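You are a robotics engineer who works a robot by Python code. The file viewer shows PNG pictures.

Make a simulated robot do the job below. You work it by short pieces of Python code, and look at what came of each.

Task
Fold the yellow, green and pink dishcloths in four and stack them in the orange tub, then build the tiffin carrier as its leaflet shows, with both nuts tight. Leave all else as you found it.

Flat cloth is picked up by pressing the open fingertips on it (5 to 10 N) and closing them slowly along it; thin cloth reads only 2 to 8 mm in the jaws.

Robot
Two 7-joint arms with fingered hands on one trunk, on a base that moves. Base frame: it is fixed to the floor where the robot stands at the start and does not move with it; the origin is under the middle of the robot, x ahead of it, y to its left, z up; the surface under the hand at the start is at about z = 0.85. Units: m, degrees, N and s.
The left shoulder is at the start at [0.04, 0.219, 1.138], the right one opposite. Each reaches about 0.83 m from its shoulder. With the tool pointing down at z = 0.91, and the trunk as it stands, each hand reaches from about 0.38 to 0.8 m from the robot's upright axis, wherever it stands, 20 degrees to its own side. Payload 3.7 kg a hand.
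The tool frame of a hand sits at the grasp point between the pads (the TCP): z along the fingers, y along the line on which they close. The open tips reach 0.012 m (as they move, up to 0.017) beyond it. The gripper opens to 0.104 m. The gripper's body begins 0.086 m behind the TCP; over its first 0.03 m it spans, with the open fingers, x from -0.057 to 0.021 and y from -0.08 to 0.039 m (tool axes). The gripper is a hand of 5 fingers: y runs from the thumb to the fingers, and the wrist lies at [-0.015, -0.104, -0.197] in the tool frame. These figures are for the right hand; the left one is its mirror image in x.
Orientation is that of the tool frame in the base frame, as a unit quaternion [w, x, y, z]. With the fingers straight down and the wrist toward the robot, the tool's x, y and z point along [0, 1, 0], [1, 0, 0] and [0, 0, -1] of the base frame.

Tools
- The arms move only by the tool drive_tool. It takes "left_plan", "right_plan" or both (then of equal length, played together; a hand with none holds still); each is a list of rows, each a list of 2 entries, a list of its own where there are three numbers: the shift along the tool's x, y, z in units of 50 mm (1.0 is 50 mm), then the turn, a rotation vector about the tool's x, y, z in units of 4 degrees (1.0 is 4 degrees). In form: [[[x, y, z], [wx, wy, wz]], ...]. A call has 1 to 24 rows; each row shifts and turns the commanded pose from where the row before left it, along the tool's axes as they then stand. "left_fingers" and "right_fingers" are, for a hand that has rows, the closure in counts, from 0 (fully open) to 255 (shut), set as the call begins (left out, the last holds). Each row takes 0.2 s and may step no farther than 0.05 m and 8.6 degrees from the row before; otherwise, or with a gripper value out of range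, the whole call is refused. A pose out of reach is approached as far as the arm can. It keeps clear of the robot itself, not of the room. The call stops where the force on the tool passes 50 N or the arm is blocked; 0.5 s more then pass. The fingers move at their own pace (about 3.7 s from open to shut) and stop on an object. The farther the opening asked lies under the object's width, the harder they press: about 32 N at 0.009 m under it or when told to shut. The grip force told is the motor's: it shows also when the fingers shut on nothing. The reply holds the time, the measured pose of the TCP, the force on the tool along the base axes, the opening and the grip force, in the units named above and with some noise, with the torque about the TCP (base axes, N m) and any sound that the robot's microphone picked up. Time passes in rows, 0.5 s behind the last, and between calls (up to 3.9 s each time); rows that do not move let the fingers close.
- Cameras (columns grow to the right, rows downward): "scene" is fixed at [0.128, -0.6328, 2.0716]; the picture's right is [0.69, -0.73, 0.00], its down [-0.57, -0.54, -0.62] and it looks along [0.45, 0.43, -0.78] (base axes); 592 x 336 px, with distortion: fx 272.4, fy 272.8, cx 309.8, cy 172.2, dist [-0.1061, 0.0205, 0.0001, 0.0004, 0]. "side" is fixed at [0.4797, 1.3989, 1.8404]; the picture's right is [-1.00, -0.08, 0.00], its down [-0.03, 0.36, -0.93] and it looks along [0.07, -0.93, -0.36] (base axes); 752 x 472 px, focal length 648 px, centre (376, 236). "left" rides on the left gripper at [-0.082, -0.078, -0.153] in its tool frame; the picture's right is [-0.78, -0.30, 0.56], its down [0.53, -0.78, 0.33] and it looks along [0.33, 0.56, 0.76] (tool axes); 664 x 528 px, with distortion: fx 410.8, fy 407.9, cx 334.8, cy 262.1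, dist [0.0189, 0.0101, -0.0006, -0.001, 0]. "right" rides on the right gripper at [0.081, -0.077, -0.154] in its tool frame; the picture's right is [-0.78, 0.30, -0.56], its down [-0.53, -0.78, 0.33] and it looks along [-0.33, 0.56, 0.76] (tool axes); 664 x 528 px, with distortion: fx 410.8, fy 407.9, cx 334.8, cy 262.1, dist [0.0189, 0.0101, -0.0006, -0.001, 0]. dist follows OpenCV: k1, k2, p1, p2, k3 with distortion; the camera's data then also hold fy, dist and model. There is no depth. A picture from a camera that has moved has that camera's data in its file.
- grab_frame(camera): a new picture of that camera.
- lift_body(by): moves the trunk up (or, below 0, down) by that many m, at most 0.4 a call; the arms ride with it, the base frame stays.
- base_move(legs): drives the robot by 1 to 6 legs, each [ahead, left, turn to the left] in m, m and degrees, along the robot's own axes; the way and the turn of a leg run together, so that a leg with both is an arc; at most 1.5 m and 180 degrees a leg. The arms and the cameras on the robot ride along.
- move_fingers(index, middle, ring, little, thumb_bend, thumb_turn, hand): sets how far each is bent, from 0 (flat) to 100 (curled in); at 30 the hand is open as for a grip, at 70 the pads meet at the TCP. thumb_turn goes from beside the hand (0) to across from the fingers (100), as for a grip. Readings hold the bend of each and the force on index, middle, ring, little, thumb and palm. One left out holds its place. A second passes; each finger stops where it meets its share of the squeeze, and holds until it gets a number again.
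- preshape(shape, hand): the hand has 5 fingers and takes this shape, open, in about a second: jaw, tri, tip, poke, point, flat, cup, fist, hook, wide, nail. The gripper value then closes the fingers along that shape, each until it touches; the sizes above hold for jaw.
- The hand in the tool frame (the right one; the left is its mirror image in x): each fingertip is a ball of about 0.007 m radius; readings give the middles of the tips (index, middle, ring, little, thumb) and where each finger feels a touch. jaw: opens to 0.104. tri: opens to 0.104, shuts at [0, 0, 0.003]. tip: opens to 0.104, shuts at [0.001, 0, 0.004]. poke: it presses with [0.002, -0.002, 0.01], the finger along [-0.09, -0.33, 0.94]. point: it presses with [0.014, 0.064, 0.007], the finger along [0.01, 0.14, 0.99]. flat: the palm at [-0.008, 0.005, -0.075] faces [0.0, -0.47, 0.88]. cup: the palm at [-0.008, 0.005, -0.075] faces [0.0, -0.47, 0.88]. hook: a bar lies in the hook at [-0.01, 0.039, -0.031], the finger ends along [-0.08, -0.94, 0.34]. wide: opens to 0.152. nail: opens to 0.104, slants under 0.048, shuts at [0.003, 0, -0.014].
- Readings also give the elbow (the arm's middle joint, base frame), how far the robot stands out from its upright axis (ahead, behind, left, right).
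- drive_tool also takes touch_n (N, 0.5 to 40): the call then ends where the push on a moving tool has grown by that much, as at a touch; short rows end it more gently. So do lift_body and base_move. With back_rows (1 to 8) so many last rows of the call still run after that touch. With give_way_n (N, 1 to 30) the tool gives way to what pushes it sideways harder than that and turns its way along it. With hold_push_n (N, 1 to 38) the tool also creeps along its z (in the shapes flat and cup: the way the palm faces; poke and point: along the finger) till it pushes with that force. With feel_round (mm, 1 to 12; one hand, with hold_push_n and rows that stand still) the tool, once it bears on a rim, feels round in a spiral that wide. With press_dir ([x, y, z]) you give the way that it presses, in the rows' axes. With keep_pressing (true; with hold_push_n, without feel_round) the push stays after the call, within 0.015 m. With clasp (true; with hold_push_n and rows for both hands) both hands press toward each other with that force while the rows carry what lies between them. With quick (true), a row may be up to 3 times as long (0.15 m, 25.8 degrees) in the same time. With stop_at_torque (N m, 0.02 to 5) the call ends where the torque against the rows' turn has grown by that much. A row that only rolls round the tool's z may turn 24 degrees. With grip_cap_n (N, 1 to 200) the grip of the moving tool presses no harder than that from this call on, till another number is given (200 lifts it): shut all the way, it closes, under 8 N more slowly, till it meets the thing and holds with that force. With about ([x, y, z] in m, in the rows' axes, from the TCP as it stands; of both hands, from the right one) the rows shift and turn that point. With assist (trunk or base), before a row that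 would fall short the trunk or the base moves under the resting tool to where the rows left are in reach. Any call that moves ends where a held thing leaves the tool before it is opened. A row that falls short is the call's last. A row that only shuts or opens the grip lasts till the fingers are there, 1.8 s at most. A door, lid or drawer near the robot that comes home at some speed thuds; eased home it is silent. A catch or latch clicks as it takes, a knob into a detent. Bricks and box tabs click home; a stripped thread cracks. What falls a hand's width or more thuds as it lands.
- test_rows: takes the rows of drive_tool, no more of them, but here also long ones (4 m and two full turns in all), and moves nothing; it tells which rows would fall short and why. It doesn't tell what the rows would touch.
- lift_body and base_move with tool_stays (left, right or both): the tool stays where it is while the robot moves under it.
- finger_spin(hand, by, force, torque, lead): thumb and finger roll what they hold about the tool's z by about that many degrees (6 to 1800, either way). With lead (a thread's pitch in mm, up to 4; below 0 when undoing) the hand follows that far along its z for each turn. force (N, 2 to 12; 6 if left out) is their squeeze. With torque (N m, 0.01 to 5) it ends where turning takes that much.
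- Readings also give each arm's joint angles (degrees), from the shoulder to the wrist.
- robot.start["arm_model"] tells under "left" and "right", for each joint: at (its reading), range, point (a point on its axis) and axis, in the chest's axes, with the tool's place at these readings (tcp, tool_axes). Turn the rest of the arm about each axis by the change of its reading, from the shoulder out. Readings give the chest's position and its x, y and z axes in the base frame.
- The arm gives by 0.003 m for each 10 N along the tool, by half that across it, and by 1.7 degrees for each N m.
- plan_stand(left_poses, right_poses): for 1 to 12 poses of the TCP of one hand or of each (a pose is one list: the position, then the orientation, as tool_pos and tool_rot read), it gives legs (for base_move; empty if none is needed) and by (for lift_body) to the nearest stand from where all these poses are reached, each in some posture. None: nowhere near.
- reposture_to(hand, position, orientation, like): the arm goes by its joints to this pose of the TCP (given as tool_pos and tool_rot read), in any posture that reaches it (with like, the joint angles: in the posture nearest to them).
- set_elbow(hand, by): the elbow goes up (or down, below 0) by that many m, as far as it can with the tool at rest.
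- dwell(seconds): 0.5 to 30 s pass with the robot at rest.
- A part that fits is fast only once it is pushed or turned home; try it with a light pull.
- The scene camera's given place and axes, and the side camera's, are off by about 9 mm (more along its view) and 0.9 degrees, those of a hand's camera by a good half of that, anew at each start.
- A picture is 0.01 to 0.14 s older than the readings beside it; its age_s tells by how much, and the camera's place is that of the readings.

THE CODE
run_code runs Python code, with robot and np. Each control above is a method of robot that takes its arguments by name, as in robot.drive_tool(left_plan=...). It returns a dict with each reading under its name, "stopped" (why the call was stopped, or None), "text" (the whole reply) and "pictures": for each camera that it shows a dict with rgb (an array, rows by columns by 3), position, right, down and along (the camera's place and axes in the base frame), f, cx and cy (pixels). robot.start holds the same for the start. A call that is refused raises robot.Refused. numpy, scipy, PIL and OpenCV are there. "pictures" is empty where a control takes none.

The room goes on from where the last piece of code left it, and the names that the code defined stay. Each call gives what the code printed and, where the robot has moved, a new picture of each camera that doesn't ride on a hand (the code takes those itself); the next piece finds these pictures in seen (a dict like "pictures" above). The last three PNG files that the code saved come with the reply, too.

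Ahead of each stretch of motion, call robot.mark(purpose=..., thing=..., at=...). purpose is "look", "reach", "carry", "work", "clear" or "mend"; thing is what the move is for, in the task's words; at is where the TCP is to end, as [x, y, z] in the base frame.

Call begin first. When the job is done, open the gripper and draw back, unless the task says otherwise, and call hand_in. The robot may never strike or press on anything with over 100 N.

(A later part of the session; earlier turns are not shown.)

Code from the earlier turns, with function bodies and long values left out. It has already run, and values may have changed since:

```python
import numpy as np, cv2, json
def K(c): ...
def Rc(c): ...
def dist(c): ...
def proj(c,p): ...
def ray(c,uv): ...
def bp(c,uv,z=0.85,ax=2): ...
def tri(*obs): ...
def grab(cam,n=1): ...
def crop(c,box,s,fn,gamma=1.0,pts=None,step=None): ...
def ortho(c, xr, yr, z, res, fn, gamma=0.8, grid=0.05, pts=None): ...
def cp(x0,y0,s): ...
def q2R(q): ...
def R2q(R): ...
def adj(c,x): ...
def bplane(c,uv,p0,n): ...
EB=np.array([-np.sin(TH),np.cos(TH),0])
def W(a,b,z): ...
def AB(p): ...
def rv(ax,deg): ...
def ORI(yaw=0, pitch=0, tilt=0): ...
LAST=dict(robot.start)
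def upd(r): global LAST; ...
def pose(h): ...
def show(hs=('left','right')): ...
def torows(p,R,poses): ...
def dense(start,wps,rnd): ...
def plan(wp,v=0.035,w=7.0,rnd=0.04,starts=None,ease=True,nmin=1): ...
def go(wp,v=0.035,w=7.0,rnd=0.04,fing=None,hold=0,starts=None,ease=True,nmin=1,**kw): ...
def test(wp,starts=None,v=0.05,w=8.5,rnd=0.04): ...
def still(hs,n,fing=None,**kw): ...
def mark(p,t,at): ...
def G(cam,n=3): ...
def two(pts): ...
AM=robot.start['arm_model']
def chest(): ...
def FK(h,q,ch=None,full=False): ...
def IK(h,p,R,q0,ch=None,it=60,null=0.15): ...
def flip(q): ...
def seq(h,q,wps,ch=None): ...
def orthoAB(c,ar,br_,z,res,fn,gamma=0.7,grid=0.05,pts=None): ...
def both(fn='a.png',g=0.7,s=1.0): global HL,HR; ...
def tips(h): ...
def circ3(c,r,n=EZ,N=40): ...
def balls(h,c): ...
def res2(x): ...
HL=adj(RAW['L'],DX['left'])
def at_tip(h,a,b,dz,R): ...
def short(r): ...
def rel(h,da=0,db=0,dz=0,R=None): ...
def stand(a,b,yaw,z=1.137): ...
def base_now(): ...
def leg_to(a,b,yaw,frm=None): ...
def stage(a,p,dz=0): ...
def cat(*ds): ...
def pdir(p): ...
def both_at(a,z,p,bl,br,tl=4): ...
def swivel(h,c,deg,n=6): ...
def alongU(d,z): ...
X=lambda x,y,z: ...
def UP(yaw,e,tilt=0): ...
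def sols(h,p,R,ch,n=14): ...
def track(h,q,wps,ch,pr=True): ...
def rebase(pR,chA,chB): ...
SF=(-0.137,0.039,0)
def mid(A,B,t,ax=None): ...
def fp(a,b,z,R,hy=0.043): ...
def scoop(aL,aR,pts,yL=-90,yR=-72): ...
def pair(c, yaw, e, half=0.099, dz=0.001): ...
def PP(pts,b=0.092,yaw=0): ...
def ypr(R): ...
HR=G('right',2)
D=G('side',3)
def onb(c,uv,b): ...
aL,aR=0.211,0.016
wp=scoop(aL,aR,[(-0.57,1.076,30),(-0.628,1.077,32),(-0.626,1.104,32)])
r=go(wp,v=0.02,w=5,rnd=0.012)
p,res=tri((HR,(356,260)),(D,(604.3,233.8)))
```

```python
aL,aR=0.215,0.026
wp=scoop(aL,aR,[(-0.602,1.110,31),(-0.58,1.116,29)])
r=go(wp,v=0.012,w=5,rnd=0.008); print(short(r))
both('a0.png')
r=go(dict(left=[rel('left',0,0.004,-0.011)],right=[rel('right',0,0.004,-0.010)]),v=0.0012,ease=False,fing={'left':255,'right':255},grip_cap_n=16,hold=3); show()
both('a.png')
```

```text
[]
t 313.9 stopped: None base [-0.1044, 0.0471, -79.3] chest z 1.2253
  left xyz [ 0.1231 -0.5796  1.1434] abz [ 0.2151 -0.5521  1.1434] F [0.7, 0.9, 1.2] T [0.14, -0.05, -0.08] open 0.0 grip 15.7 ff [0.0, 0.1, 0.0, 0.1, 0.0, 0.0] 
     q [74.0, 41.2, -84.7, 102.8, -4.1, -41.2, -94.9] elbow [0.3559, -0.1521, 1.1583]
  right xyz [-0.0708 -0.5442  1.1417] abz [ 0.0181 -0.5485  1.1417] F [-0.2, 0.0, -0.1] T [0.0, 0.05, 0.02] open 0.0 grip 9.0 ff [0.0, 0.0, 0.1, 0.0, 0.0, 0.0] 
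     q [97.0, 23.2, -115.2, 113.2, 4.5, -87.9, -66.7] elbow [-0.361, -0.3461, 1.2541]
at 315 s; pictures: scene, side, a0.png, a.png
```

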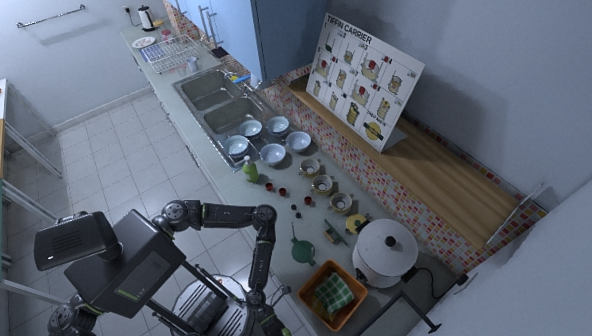

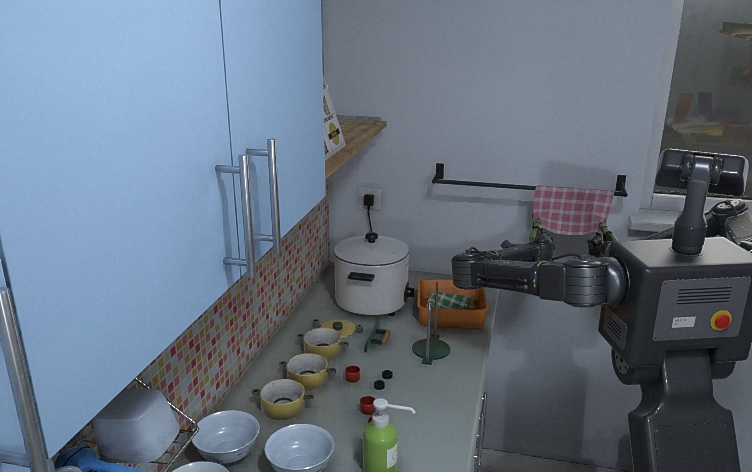

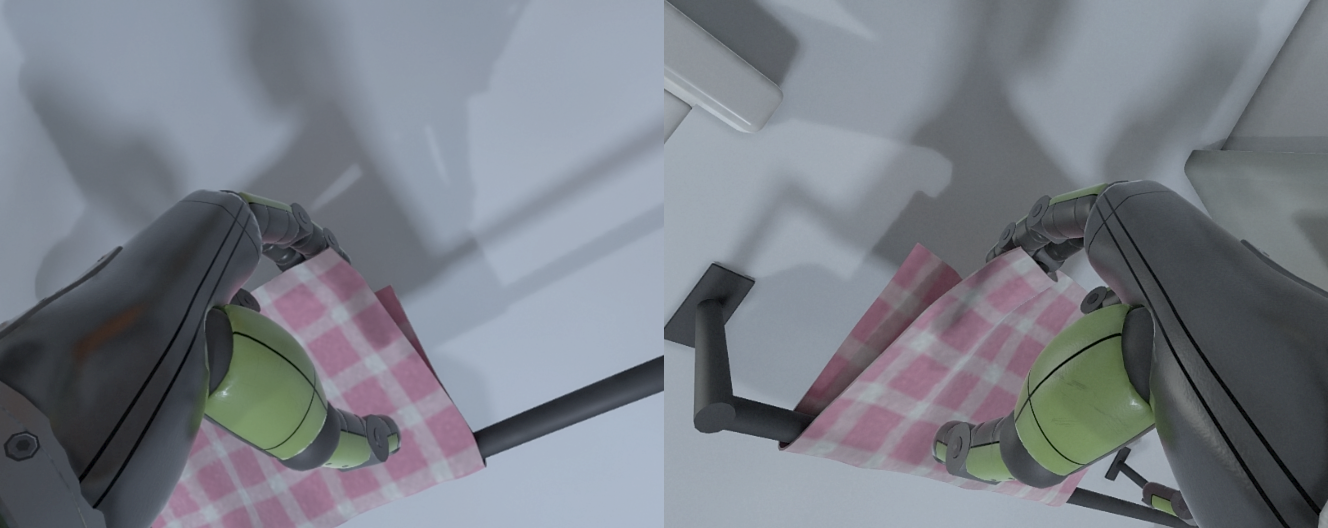

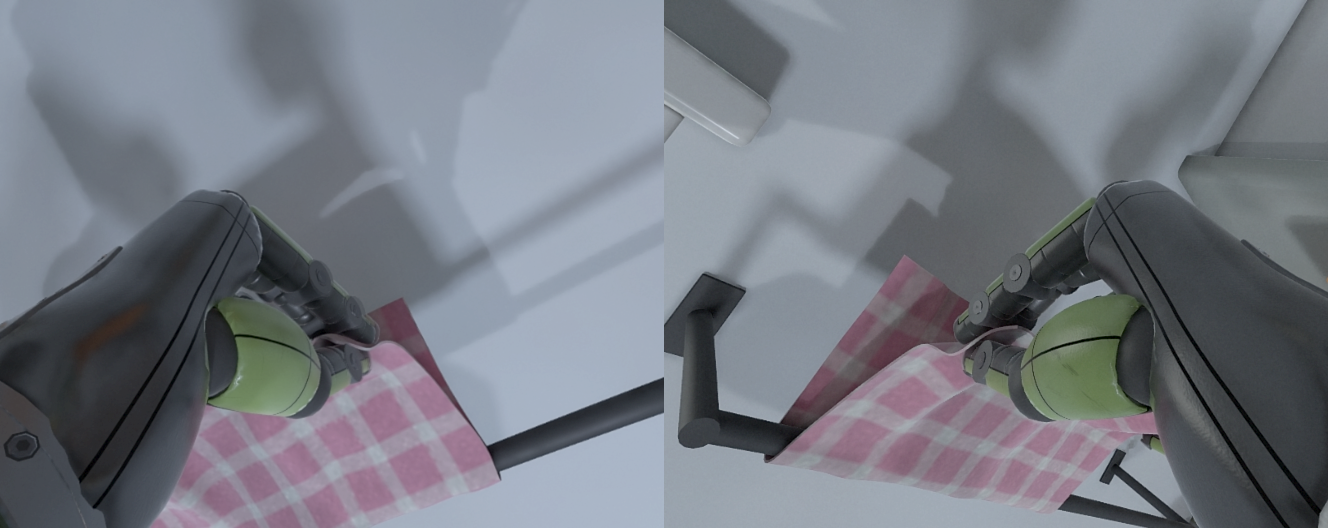

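```python
crop(HL,(220,240,440,400),4,'l.png',0.7); crop(HR,(240,240,460,400),4,'r.png',0.7)
mark('carry','pink dishcloth',W(0.018,-0.42,1.385))
c=0.1165
wp=cat(pair((c,-0.535,1.24),-90,16,0.0985),pair((c,-0.51,1.36),-89,4,0.0985),pair((c,-0.41,1.385),-86,0,0.0985))
test(wp)
r=go(wp,v=0.022,w=5,rnd=0.04,hold=2); print(short(r)); show()
both('a.png')
```

```text
every row is in reach
left fingertips at the last pose, as now bent (base frame): [[0.153, -0.435, 1.384], [0.136, -0.436, 1.384], [0.128, -0.366, 1.391], [0.117, -0.358, 1.391], [0.145, -0.435, 1.393]]
right fingertips at the last pose, as now bent (base frame): [[-0.058, -0.421, 1.385], [-0.041, -0.418, 1.384], [-0.038, -0.348, 1.394], [-0.029, -0.34, 1.393], [-0.048, -0.419, 1.394]]
[]
t 319.5 stopped: None base [-0.1044, 0.0471, -79.3] chest z 1.225
  left xyz [ 0.1474 -0.4323  1.3853] abz [ 0.2153 -0.4028  1.3853] F [0.5, 0.9, 0.7] T [0.01, 0.0, -0.05] open 0.0 grip 16.3 ff [0.0, 0.0, 0.0, 0.0, 0.1, 0.1] 
     q [127.9, 47.9, -83.2, 109.2, 86.0, -78.0, -130.2] elbow [0.372, -0.0827, 1.367]
  right xyz [-0.0485 -0.4159  1.3853] abz [ 0.0193 -0.4183  1.3853] F [0.1, 0.0, 0.0] T [0.01, 0.05, -0.01] open 0.0 grip 16.7 ff [0.0, 0.1, 0.1, 0.0, 0.0, 0.0] 
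     q [130.9, 20.4, -79.9, 106.1, 80.9, -97.6, -97.2] elbow [-0.358, -0.274, 1.4269]
at 321 s; pictures: scene, side, l.png, r.png, a.png
```

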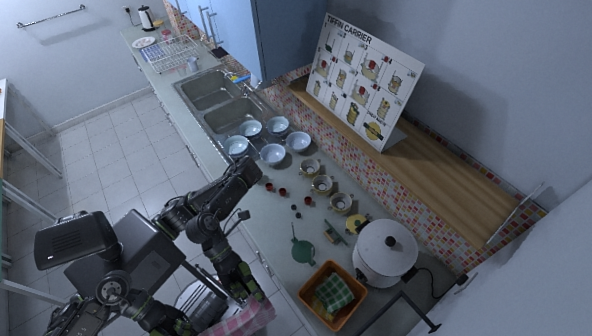

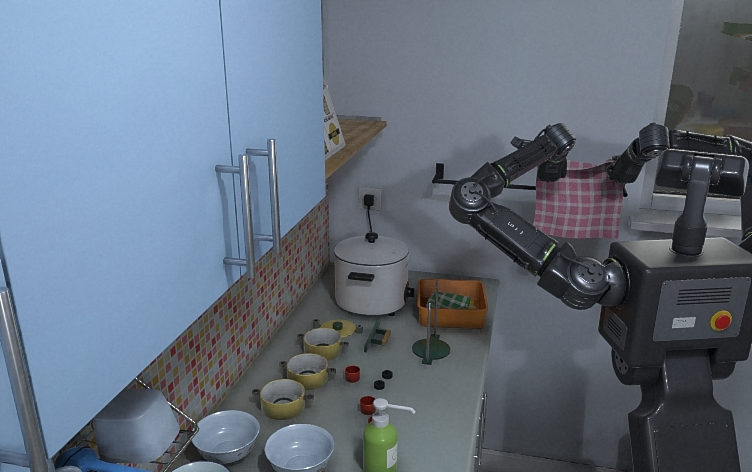

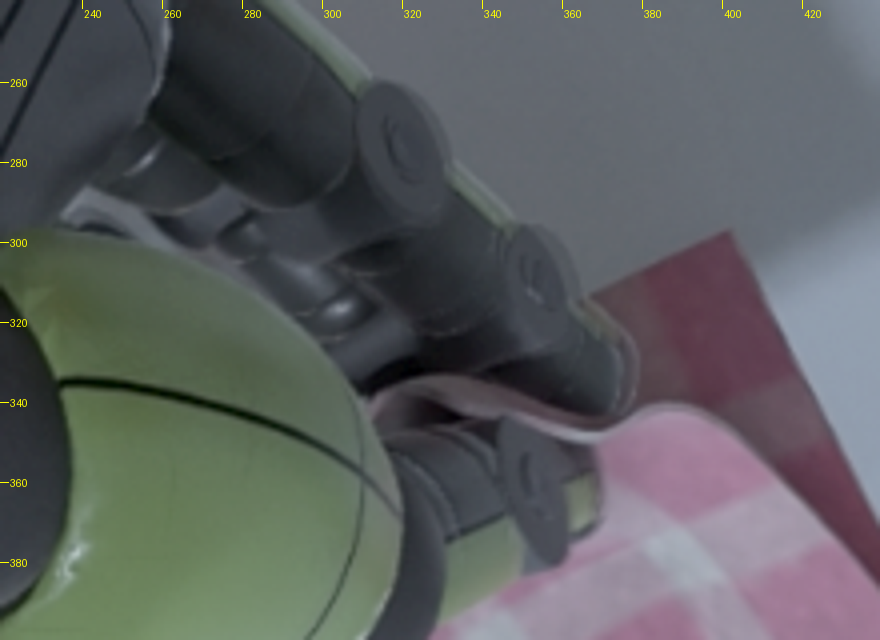

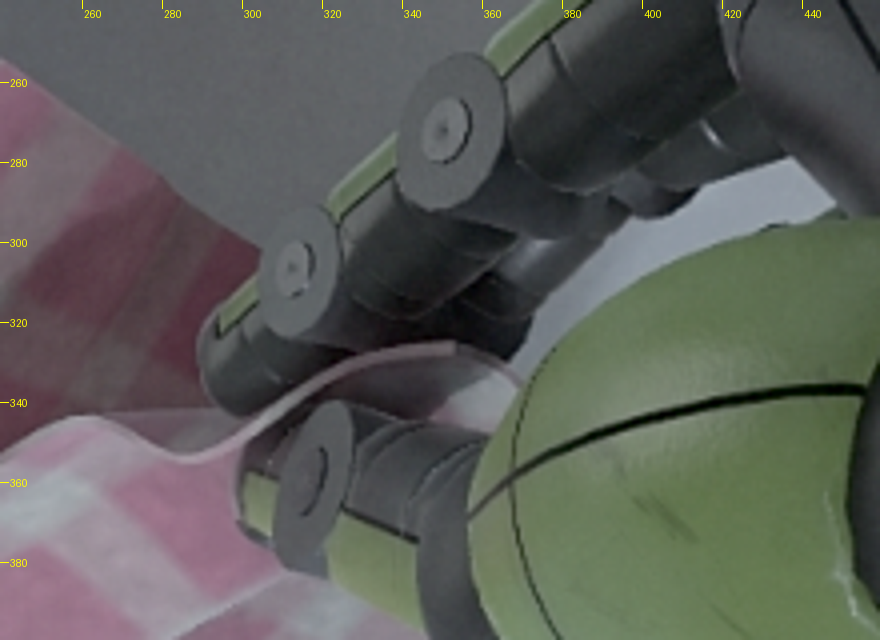

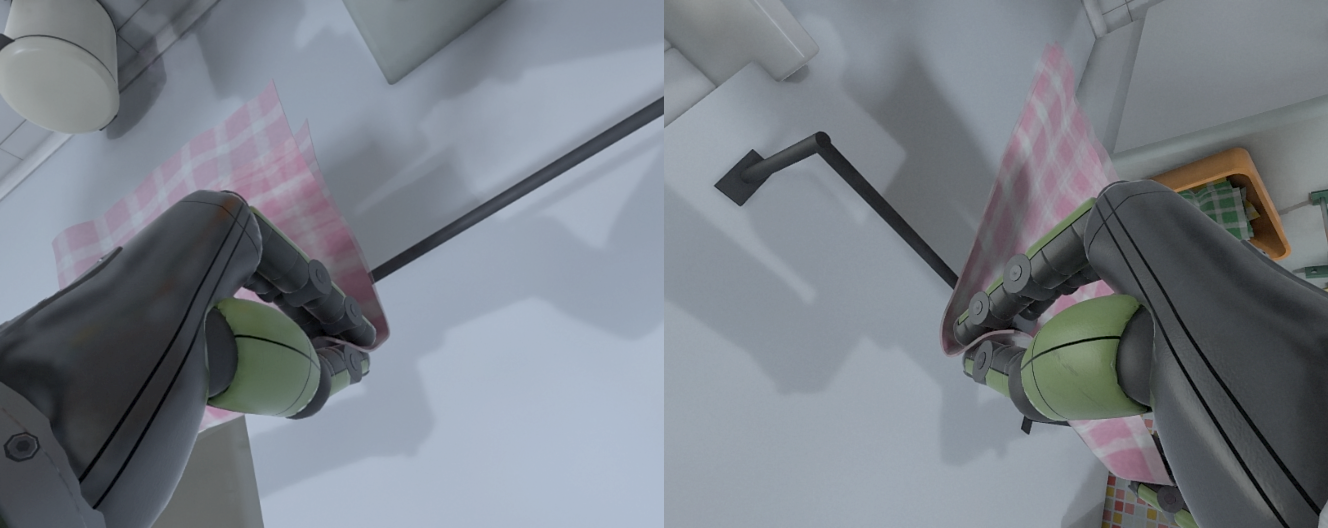

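```python
mark('carry','pink dishcloth',W(0.32,-0.007,1.14))
r=upd(robot.base_move(legs=[leg_to(*SF)])); show()
r=go(pair((0.318,0.092,1.14),0,-28,0.0985),v=0.025,w=4,hold=4); print(short(r)); show()
both('a.png'); D=G('side',2); crop(D,(440,280,530,450),5.5,'d.png',0.8)
```

```text
t 325.3 stopped: None base [-0.1293, 0.0612, -10.2] chest z 1.225
  left xyz [0.4102 0.124  1.3851] abz [0.3848 0.1887 1.3851] F [-0.9, 0.7, 0.4] T [0.01, -0.04, -0.05] open 0.0 grip 15.5 ff [0.0, 0.0, 0.0, 0.0, 0.0, 0.0] 
     q [127.9, 47.9, -83.3, 109.2, 86.0, -78.0, -130.2] elbow [0.1641, 0.458, 1.3671]
  right xyz [ 0.3247 -0.0532  1.3855] abz [ 0.329  -0.      1.3855] F [-0.1, 0.2, -0.1] T [-0.06, 0.01, -0.03] open 0.0 grip 16.2 ff [0.1, 0.0, 0.0, 0.0, 0.1, 0.0] 
     q [130.9, 20.5, -79.8, 106.2, 80.9, -97.7, -97.2] elbow [0.082, -0.2919, 1.4271]
[]
t 329.7 stopped: None base [-0.1293, 0.0612, -10.2] chest z 1.2255
  left xyz [0.3443 0.1369 1.1409] abz [0.3177 0.1907 1.1409] F [-0.7, 0.4, 0.3] T [-0.02, -0.08, -0.02] open 0.0 grip 16.1 ff [0.0, 0.0, 0.1, 0.0, 0.1, 0.0] 
     q [115.1, 44.0, -96.2, 126.4, 86.3, -85.5, -96.8] elbow [0.2019, 0.4348, 1.327]
  right xyz [ 0.313  -0.0572  1.1402] abz [ 0.3181 -0.0059  1.1402] F [-0.2, 0.3, 0.2] T [-0.07, 0.0, -0.04] open 0.0 grip 15.8 ff [0.0, 0.0, 0.0, 0.1, 0.0, 0.0] 
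     q [106.4, 29.8, -87.0, 120.0, 83.9, -84.8, -107.0] elbow [0.1189, -0.3469, 1.3079]
at 330 s; pictures: scene, side, a.png, d.png
```

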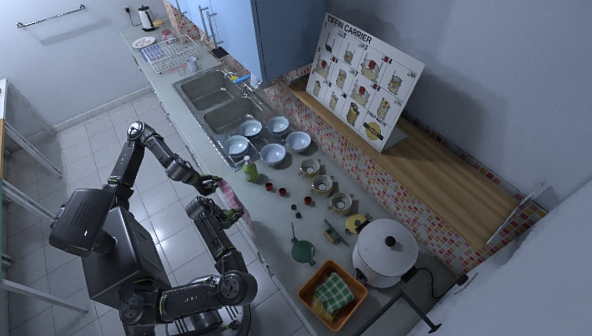

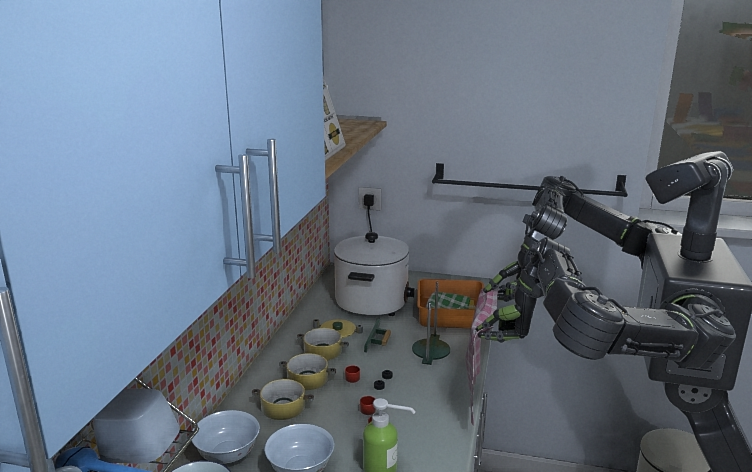

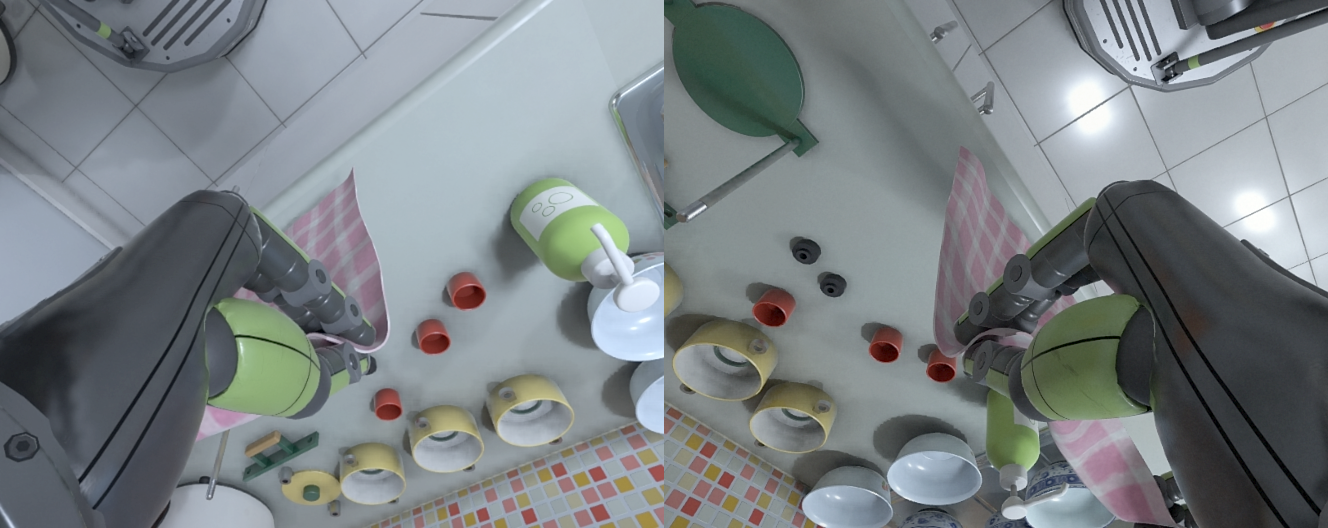

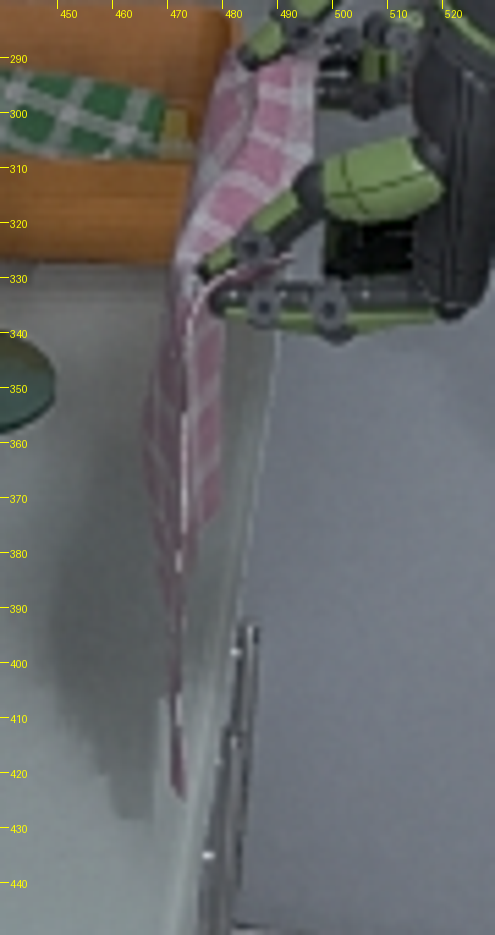

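```python
both('a.png'); D=G('side',3)
p,res=tri((HL,(352,168)),(D,(473,424.5))); print(AB(p),res)
p,res=tri((HR,(297,146)),(D,(479,373))); print(AB(p),res)
for z in (0.88,0.90): print(z,AB(bp(HL,(352,168),z)[0]),AB(bp(HR,(297,146),z)[0]))
print(onb(D,(492.5,326),0.205))
crop(HL,(240,120,420,370),3.6,'l.png',0.8); crop(HR,(250,110,440,370),3.6,'r.png',0.8)
```

```text
[0.3234 0.1993 0.8987] [0.0014 0.0014]
[ 0.3334 -0.0357  0.888 ] [0.0039 0.0039]
0.88 [0.3304 0.1956 0.88  ] [ 0.3393 -0.0343  0.88  ]
0.9 [0.3245 0.1993 0.9   ] [ 0.3346 -0.0382  0.9   ]
[0.295 0.205 1.162]
at 330 s; pictures: a.png, l.png, r.png
```

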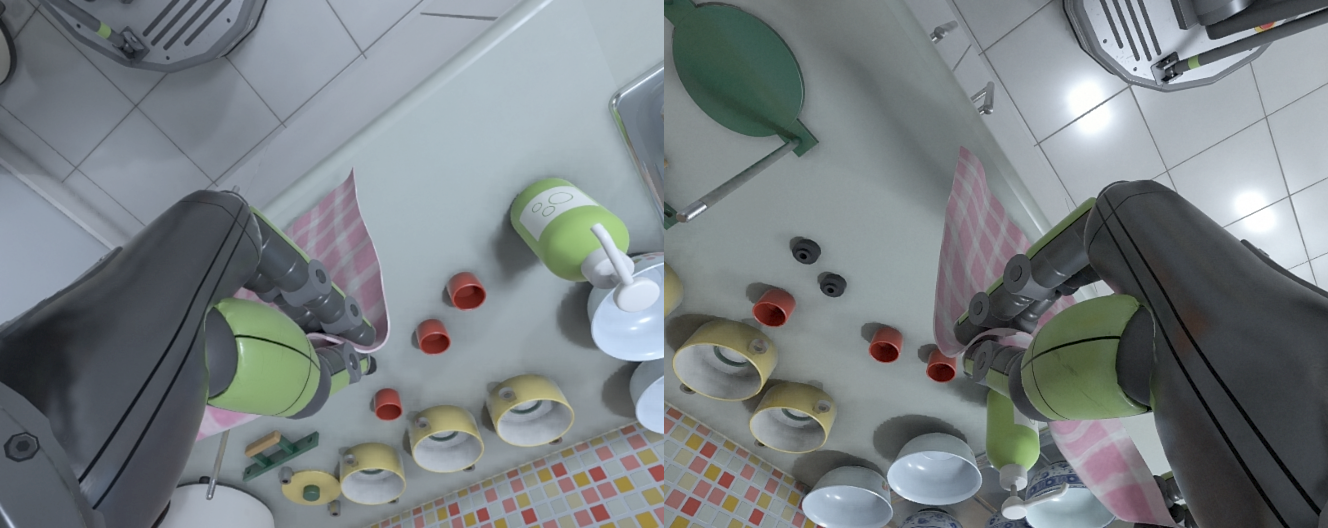

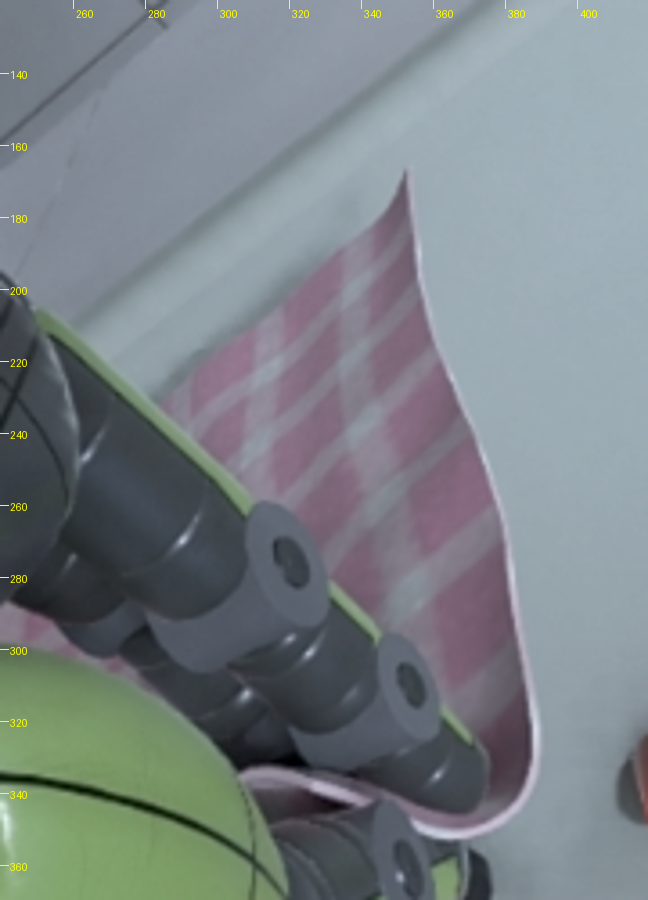

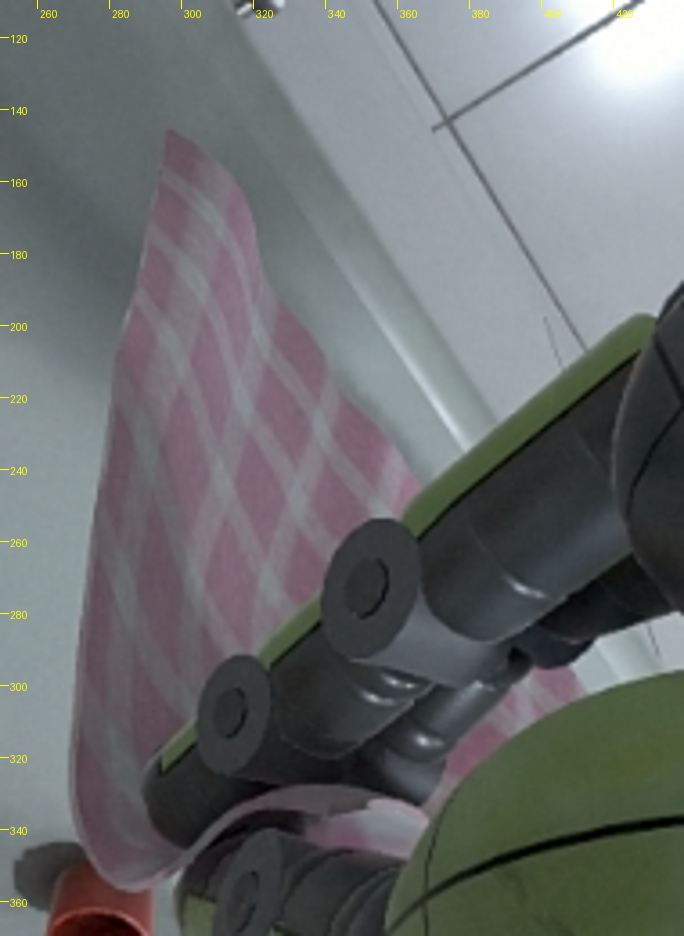

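```python
mark('work','pink dishcloth (first fold)',W(0.385,-0.012,0.882))
def PP(pts,b=0.095,half=0.0985): return cat(*[pair((a,b,z),0,e,half) for a,z,e in pts])
wp=PP([(0.322,1.109,-29),(0.343,1.089,-30),(0.364,1.074,-31),(0.466,0.974,-35)])
r=go(wp,v=0.018,w=4,rnd=0.015); print(short(r)); show()
both('a.png'); D=G('side',2); crop(D,(380,300,540,470),5,'d.png',0.8)
```

```text
[]
t 333.2 stopped: None base [-0.1293, 0.0612, -10.2] chest z 1.2247
  left xyz [0.4906 0.1154 0.9747] abz [0.4655 0.1932 0.9747] F [-1.0, 0.3, 0.4] T [-0.02, -0.12, 0.0] open 0.0 grip 15.7 ff [0.1, 0.0, 0.0, 0.1, 0.0, 0.1] 
     q [93.7, 32.2, -104.7, 89.4, 76.8, -67.8, -117.7] elbow [0.2509, 0.3719, 1.238]
  right xyz [ 0.4587 -0.0783  0.9745] abz [ 0.4653 -0.0031  0.9745] F [-0.2, 0.2, 0.0] T [-0.07, -0.02, -0.02] open 0.0 grip 15.9 ff [0.1, 0.0, 0.0, 0.1, 0.0, 0.0] 
     q [88.4, 19.3, -96.9, 82.0, 76.1, -69.4, -132.9] elbow [0.16, -0.299, 1.214]
at 333 s; pictures: scene, side, a.png, d.png
```

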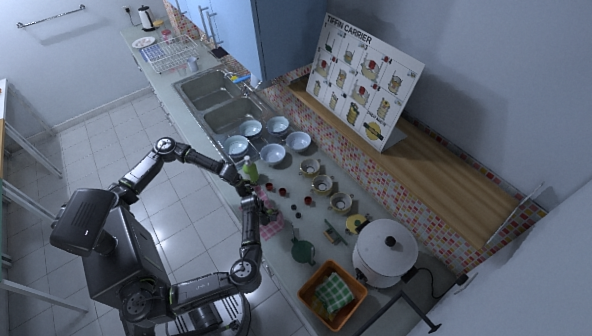

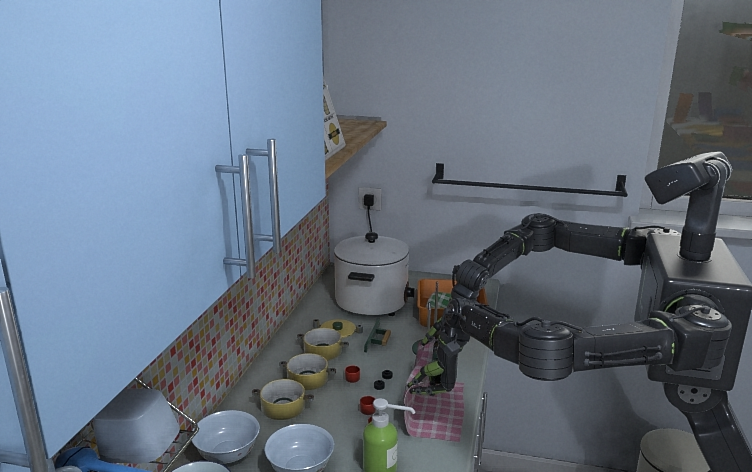

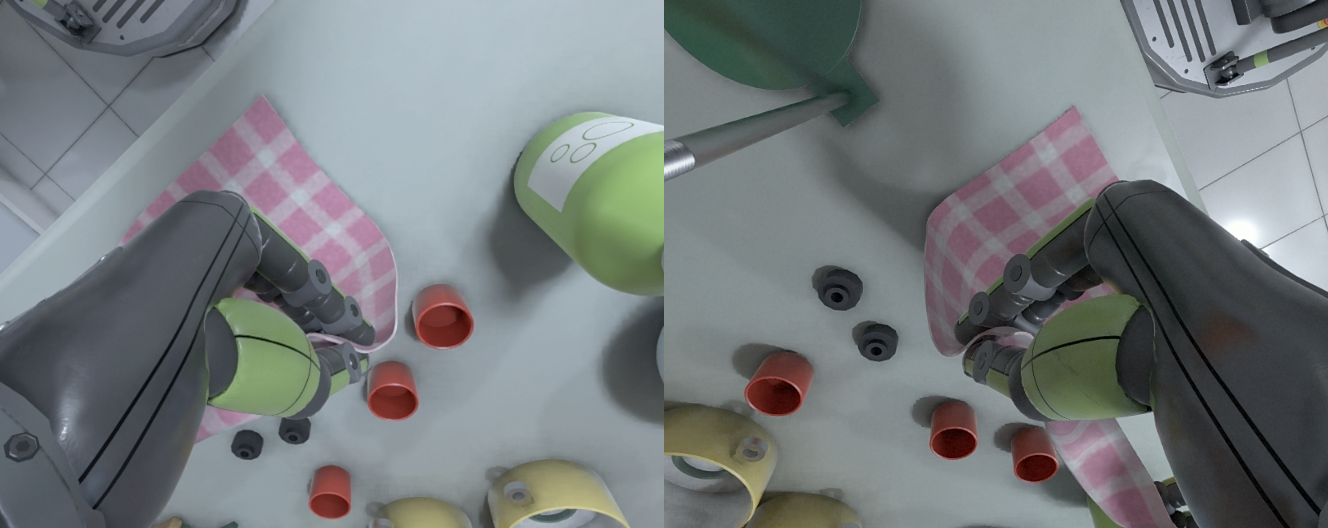

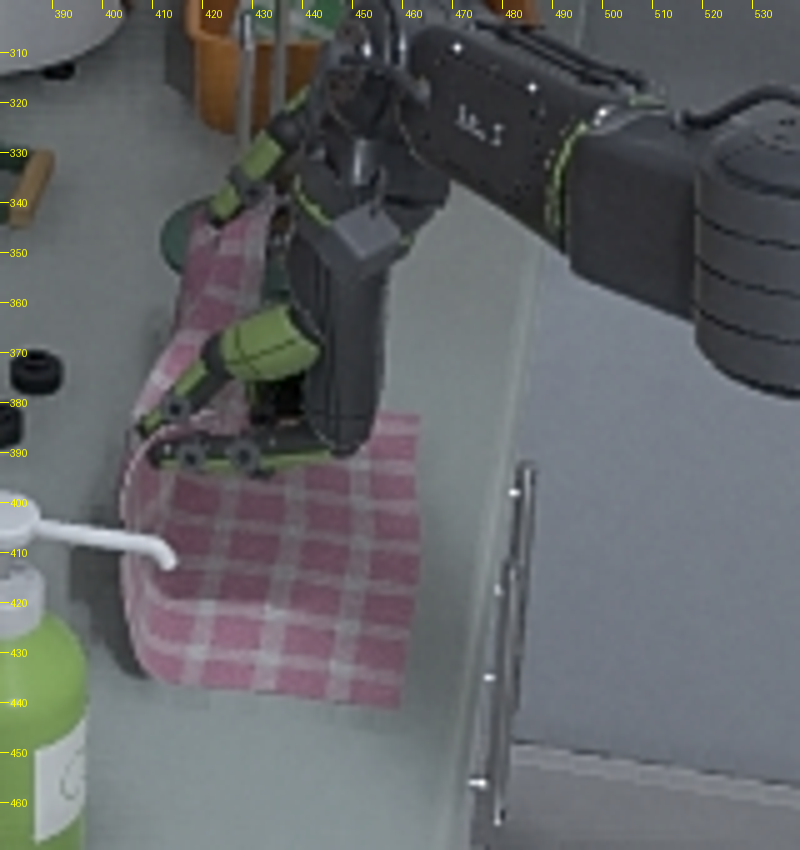

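```python
cL=AB(bp(HL,(263,95),0.852)[0]); cR=AB(bp(HR,(409,105),0.852)[0]); print(cL,cR,np.linalg.norm(cL-cR))
bc=(cL[1]+cR[1])/2; ac=(cL[0]+cR[0])/2; yw=np.degrees(np.arctan2(cR[0]-cL[0],cL[1]-cR[1])); print(ac,bc,yw)
yw=yw*0.7
wp=cat(pair((0.484,bc+0.008,0.956),yw*.5,-36,0.099),pair((0.452,bc+0.006,0.916),yw,-39,0.1),pair((ac+0.031,bc+0.005,0.882),yw,-42,0.101))
r=go(wp,v=0.016,w=4,rnd=0.012,hold=2); print(short(r)); show()
both('a.png'); D=G('side',2); crop(D,(380,340,520,470),6,'d.png',0.8)
```

```text
[0.3538 0.2056 0.852 ] [ 0.3684 -0.0435  0.852 ] 0.24955097027106293
0.3611050159304612 0.08101640547232045 3.369977941711061
[]
t 336.1 stopped: None base [-0.1293, 0.0612, -10.2] chest z 1.2237
  left xyz [0.4136 0.122  0.8831] abz [0.3884 0.1872 0.8831] F [-0.6, 0.5, 0.4] T [-0.05, -0.08, -0.02] open 0.0 grip 15.5 ff [0.1, 0.0, 0.0, 0.0, 0.0, 0.0] 
     q [87.1, 32.6, -110.3, 97.6, 72.8, -65.6, -106.0] elbow [0.249, 0.3751, 1.203]
  right xyz [ 0.3886 -0.0793  0.8818] abz [ 0.3963 -0.0155  0.8818] F [0.1, 0.1, 0.0] T [-0.04, 0.01, -0.01] open 0.0 grip 16.0 ff [0.1, 0.0, 0.1, 0.1, 0.0, 0.1] 
     q [81.6, 21.9, -102.7, 89.9, 72.9, -67.5, -127.8] elbow [0.1499, -0.311, 1.1759]
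at 336 s; pictures: scene, side, a.png, d.png
```

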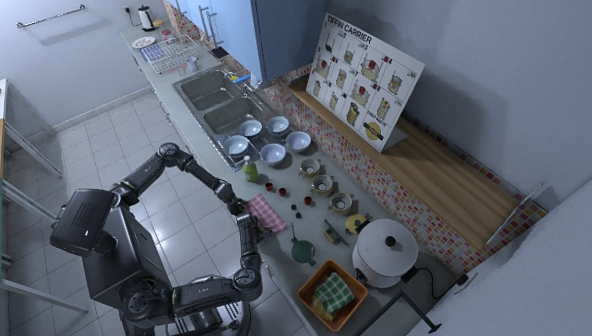

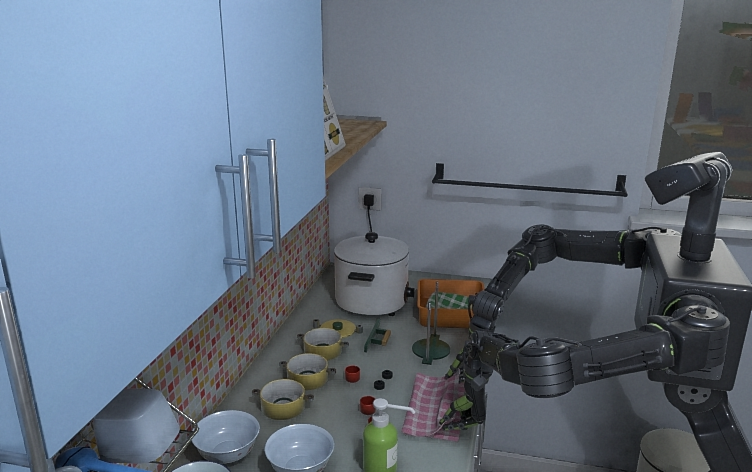

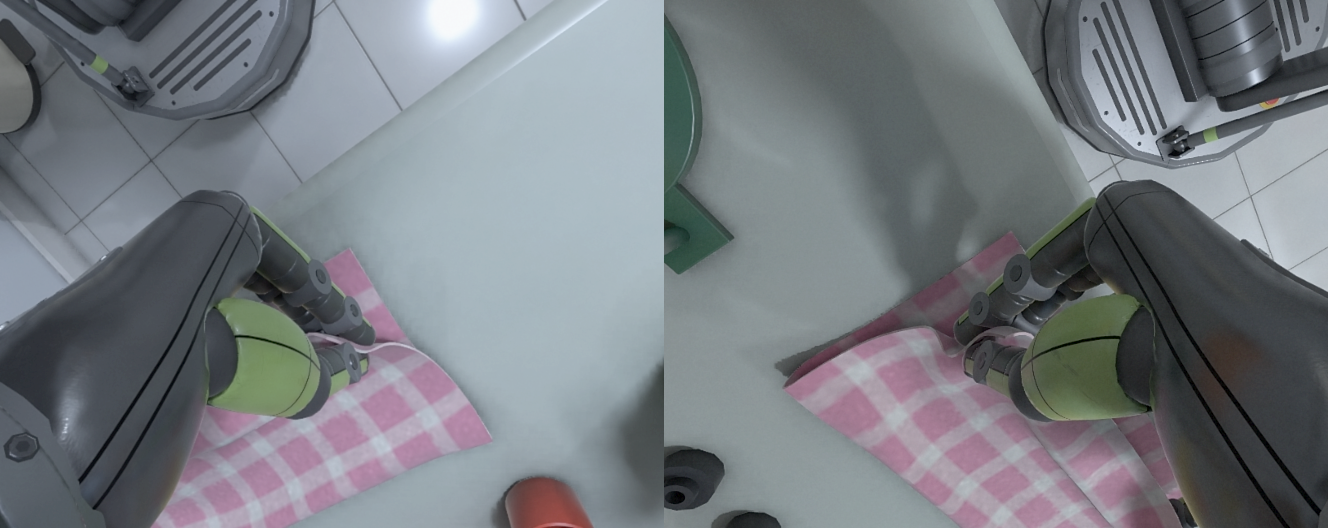

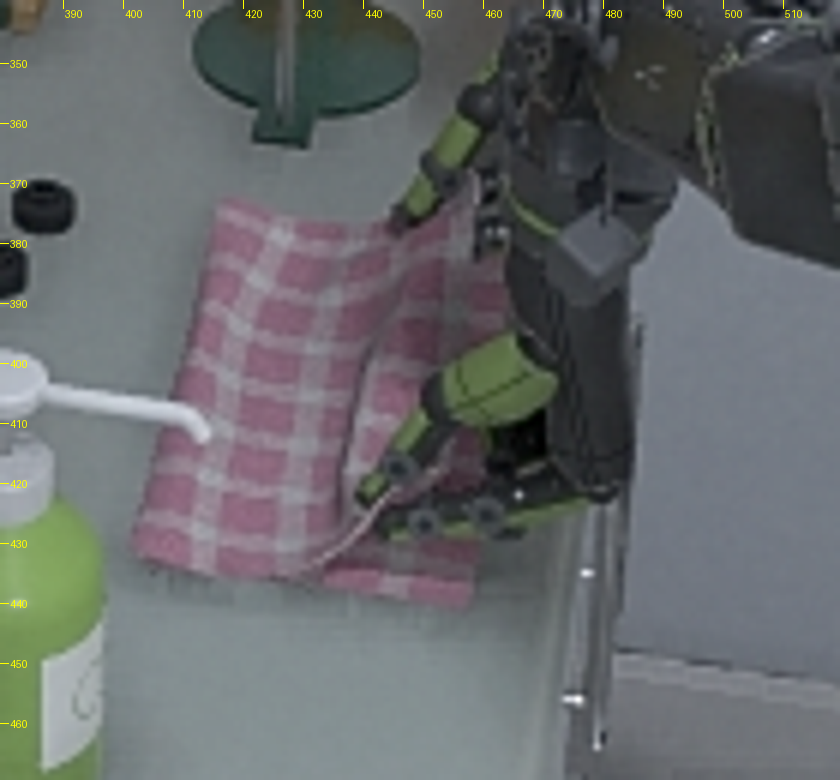

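```python
print('bottom',AB(bp(HL,(350,248),0.852)[0]),AB(bp(HR,(346,231),0.852)[0]))
print('fold',AB(bp(HL,(493,440),0.856)[0]),AB(bp(HR,(121,388),0.858)[0]))
ch=chest()
back=cat(pair((0.36,bc+0.005,0.882),yw,-44,0.102),pair((0.325,bc+0.005,0.893),yw,-44,0.106))
wpS=dict(right=back['right']+[(W(0.33,0.0,0.935),UP(14,-46)@rv([0,0,1],18)),(W(0.39,0.09,0.935),ORI(3,14)@rv([0,0,1],-98)),(W(0.424,0.121,0.895),ORI(88,0)),(W(0.424,0.121,0.866),ORI(88,0))],
         left=back['left']+[(W(0.315,0.23,0.95),UP(0,-46)@rv([0,0,1],-18)),(W(0.32,0.31,1.06),ORI(-3,20)@rv([0,0,1],105)),(W(0.335,0.345,1.11),ORI(-65,5)),(W(0.34,0.35,1.12),ORI(-50,5))])
for h in wpS: track(h,np.array(LAST[h+'_joint angles']),wpS[h],ch)
test(wpS)
print(AM['left']['range']); print(LAST['text'][-1500:])
```

```text
bottom [0.3582 0.2056 0.852 ] [ 0.3632 -0.0436  0.852 ]
fold [0.4929 0.2092 0.856 ] [ 0.4989 -0.04    0.858 ]
  right [ 0.36 -0.02  0.88] [  82.   24. -103.   96.   73.  -69. -124.] err 0.000 step 6 elb [ 0.2  -0.29  1.18] wr [ 0.29 -0.03  1.09]
  right [ 0.33 -0.02  0.89] [  82.   26. -103.  105.   71.  -71. -118.] err 0.000 step 9 elb [ 0.19 -0.31  1.18] wr [ 0.26 -0.03  1.11]
  right [ 0.33 -0.    0.94] [  82.   28.  -95.  105.   79.  -70. -103.] err 0.000 step 5 elb [ 0.19 -0.31  1.18] wr [ 0.27 -0.03  1.15]
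  right [0.39 0.09 0.94] [ 73.  16. -80.  75.  90. -58. -54.] err 0.000 step 6 elb [ 0.2  -0.25  1.14] wr [ 0.38 -0.01  1.13]
  right [0.42 0.12 0.9 ] [ 71.   0. -77.  44.  97. -61. -56.] err 0.000 step 13 elb [ 0.2  -0.16  1.13] wr [0.44 0.02 1.09]
  right [0.42 0.12 0.87] [ 69.  -2. -76.  39.  97. -60. -60.] err 0.000 step 5 elb [ 0.2  -0.15  1.11] wr [0.44 0.02 1.06]
  left [0.36 0.19 0.88] [  87.   35. -110.  103.   72.  -67. -103.] err 0.000 step 6 elb [0.18 0.42 1.2 ] wr [0.29 0.17 1.1 ]
  left [0.32 0.19 0.89] [  88.   38. -110.  112.   70.  -69.  -97.] err 0.000 step 9 elb [0.17 0.44 1.21] wr [0.25 0.17 1.11]
  left [0.32 0.23 0.95] [  91.   53. -103.  118.   81.  -66. -100.] err 0.000 step 5 elb [0.12 0.5  1.22] wr [0.25 0.25 1.16]
  left [0.32 0.31 1.06] [ 93.  70. -87. 102. 120. -71. -85.] err 0.000 step 6 elb [0.04 0.55 1.23] wr [0.3  0.41 1.26]
  left [0.34 0.34 1.11] [ 97.  72. -85.  95. 121. -70. -44.] err 0.000 step 7 elb [0.03 0.56 1.24] wr [0.3  0.46 1.3 ]
  left [0.34 0.35 1.12] [ 99.  76. -86. 101. 112. -64. -26.] err 0.000 step 10 elb [0.01 0.56 1.24] wr [0.27 0.45 1.31]
every row is in reach
left fingertips at the last pose, as now bent (base frame): [[0.386, 0.288, 1.117], [0.402, 0.296, 1.116], [0.409, 0.313, 1.184], [0.418, 0.321, 1.189], [0.39, 0.299, 1.116]]
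right fingertips at the last pose, as now bent (base frame): [[0.428, 0.054, 0.862], [0.446, 0.049, 0.862], [0.461, 0.042, 0.932], [0.473, 0.038, 0.936], [0.436, 0.043, 0.862]]
[[-66.0, 170.0], [-23.0, 147.0], [-147.0, 147.0], [2.0, 144.0], [-164.0, 164.0], [-115.0, 115.0], [-172.0, 172.0]]
_mean force: [-0.52, 0.41, 0.42]
left_ft_torque: [-0.05, -0.08, -0.02]
left_opening: 0.0
left_gripper_force: 15.5
left_shape: tri
left_bend: [71.0, 71.0, 100.0, 100.0, 70.0, 100.0]
left_finger forces: [0.1, 0.0, 0.0, 0.0, 0.0, 0.0]
left_fingertips: [[-0.0079, 0.0002, 0.0034], [0.0099, 0.0011, 0.004], [0.0254, -0.0039, -0.0644], [0.0371, -0.0065, -0.07], [0.0027, -0.0085, 0.0029]]
left_joint angles: [87.1, 32.6, -110.3, 97.6, 72.8, -65.6, -106.0]
left_elbow: [0.249, 0.3751, 1.203]
right_tool_pos: [0.3886, -0.0793, 0.8818]
right_tool_rot: [-0.311, 0.704, -0.584, 0.259]
right_ft_force: [0.1, 0.1, 0.0]
right_mean force: [0.0, 0.18, 0.04]
right_ft_torque: [-0.04, 0.01, -0.01]
right_opening: 0.0
right_gripper_force: 16.0
right_shape: tri
right_bend: [71.0, 72.0, 100.0, 100.0, 70.0, 100.0]
right_finger forces: [0.1, 0.0, 0.1, 0.1, 0.0, 0.1]
right_fingertips: [[0.0095, 0.0012, 0.0037], [-0.0094, 0.0005, 0.0042], [-0.0257, -0.0033, -0.0662], [-0.0363, -0.0066, -0.0699], [-0.0002, -0.0084, 0.0043]]
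right_joint angles: [81.6, 21.9, -102.7, 89.9, 72.9, -67.5, -127.8]
right_elbow: [0.1499, -0.311, 1.1759]
left joints allow a turn about the tool's z of: [130.0, -170.0]
right joints allow a turn about the tool's z of: [180.0, -120.0]
trunk travel left (down, up): [-0.463, 0.009]
robot x, y, heading: [-0.1293, 0.0612, -10.2]
stands out: [0.56, 0.3, 0.45, 0.39]
chest position: [-0.1233, 0.0615, 1.2237]
chest axes: [[0.9849, -0.1734, -0.0033], [0.1734, 0.9849, -0.0004], [0.0033, -0.0002, 1.0]]
at 336 s; pictures: scene, side
```

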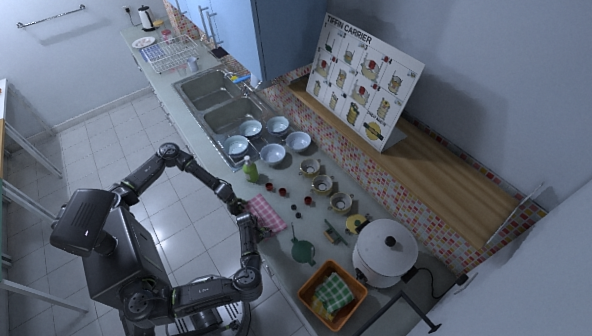

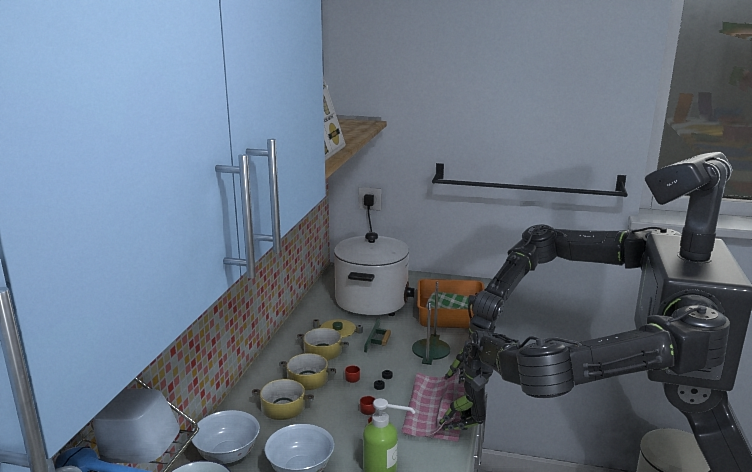

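```python
mark('clear','pink dishcloth',W(0.325,-0.02,0.893))
r=still(['left','right'],2,fing={'left':212,'right':212})
r=go(back,v=0.016,w=4,rnd=0.012); print(short(r))
both('a0.png')
D=G('side',1); crop(D,(380,340,520,470),5,'d.png',0.8)
```

```text
[]
at 339 s; pictures: scene, side, a0.png, d.png
```

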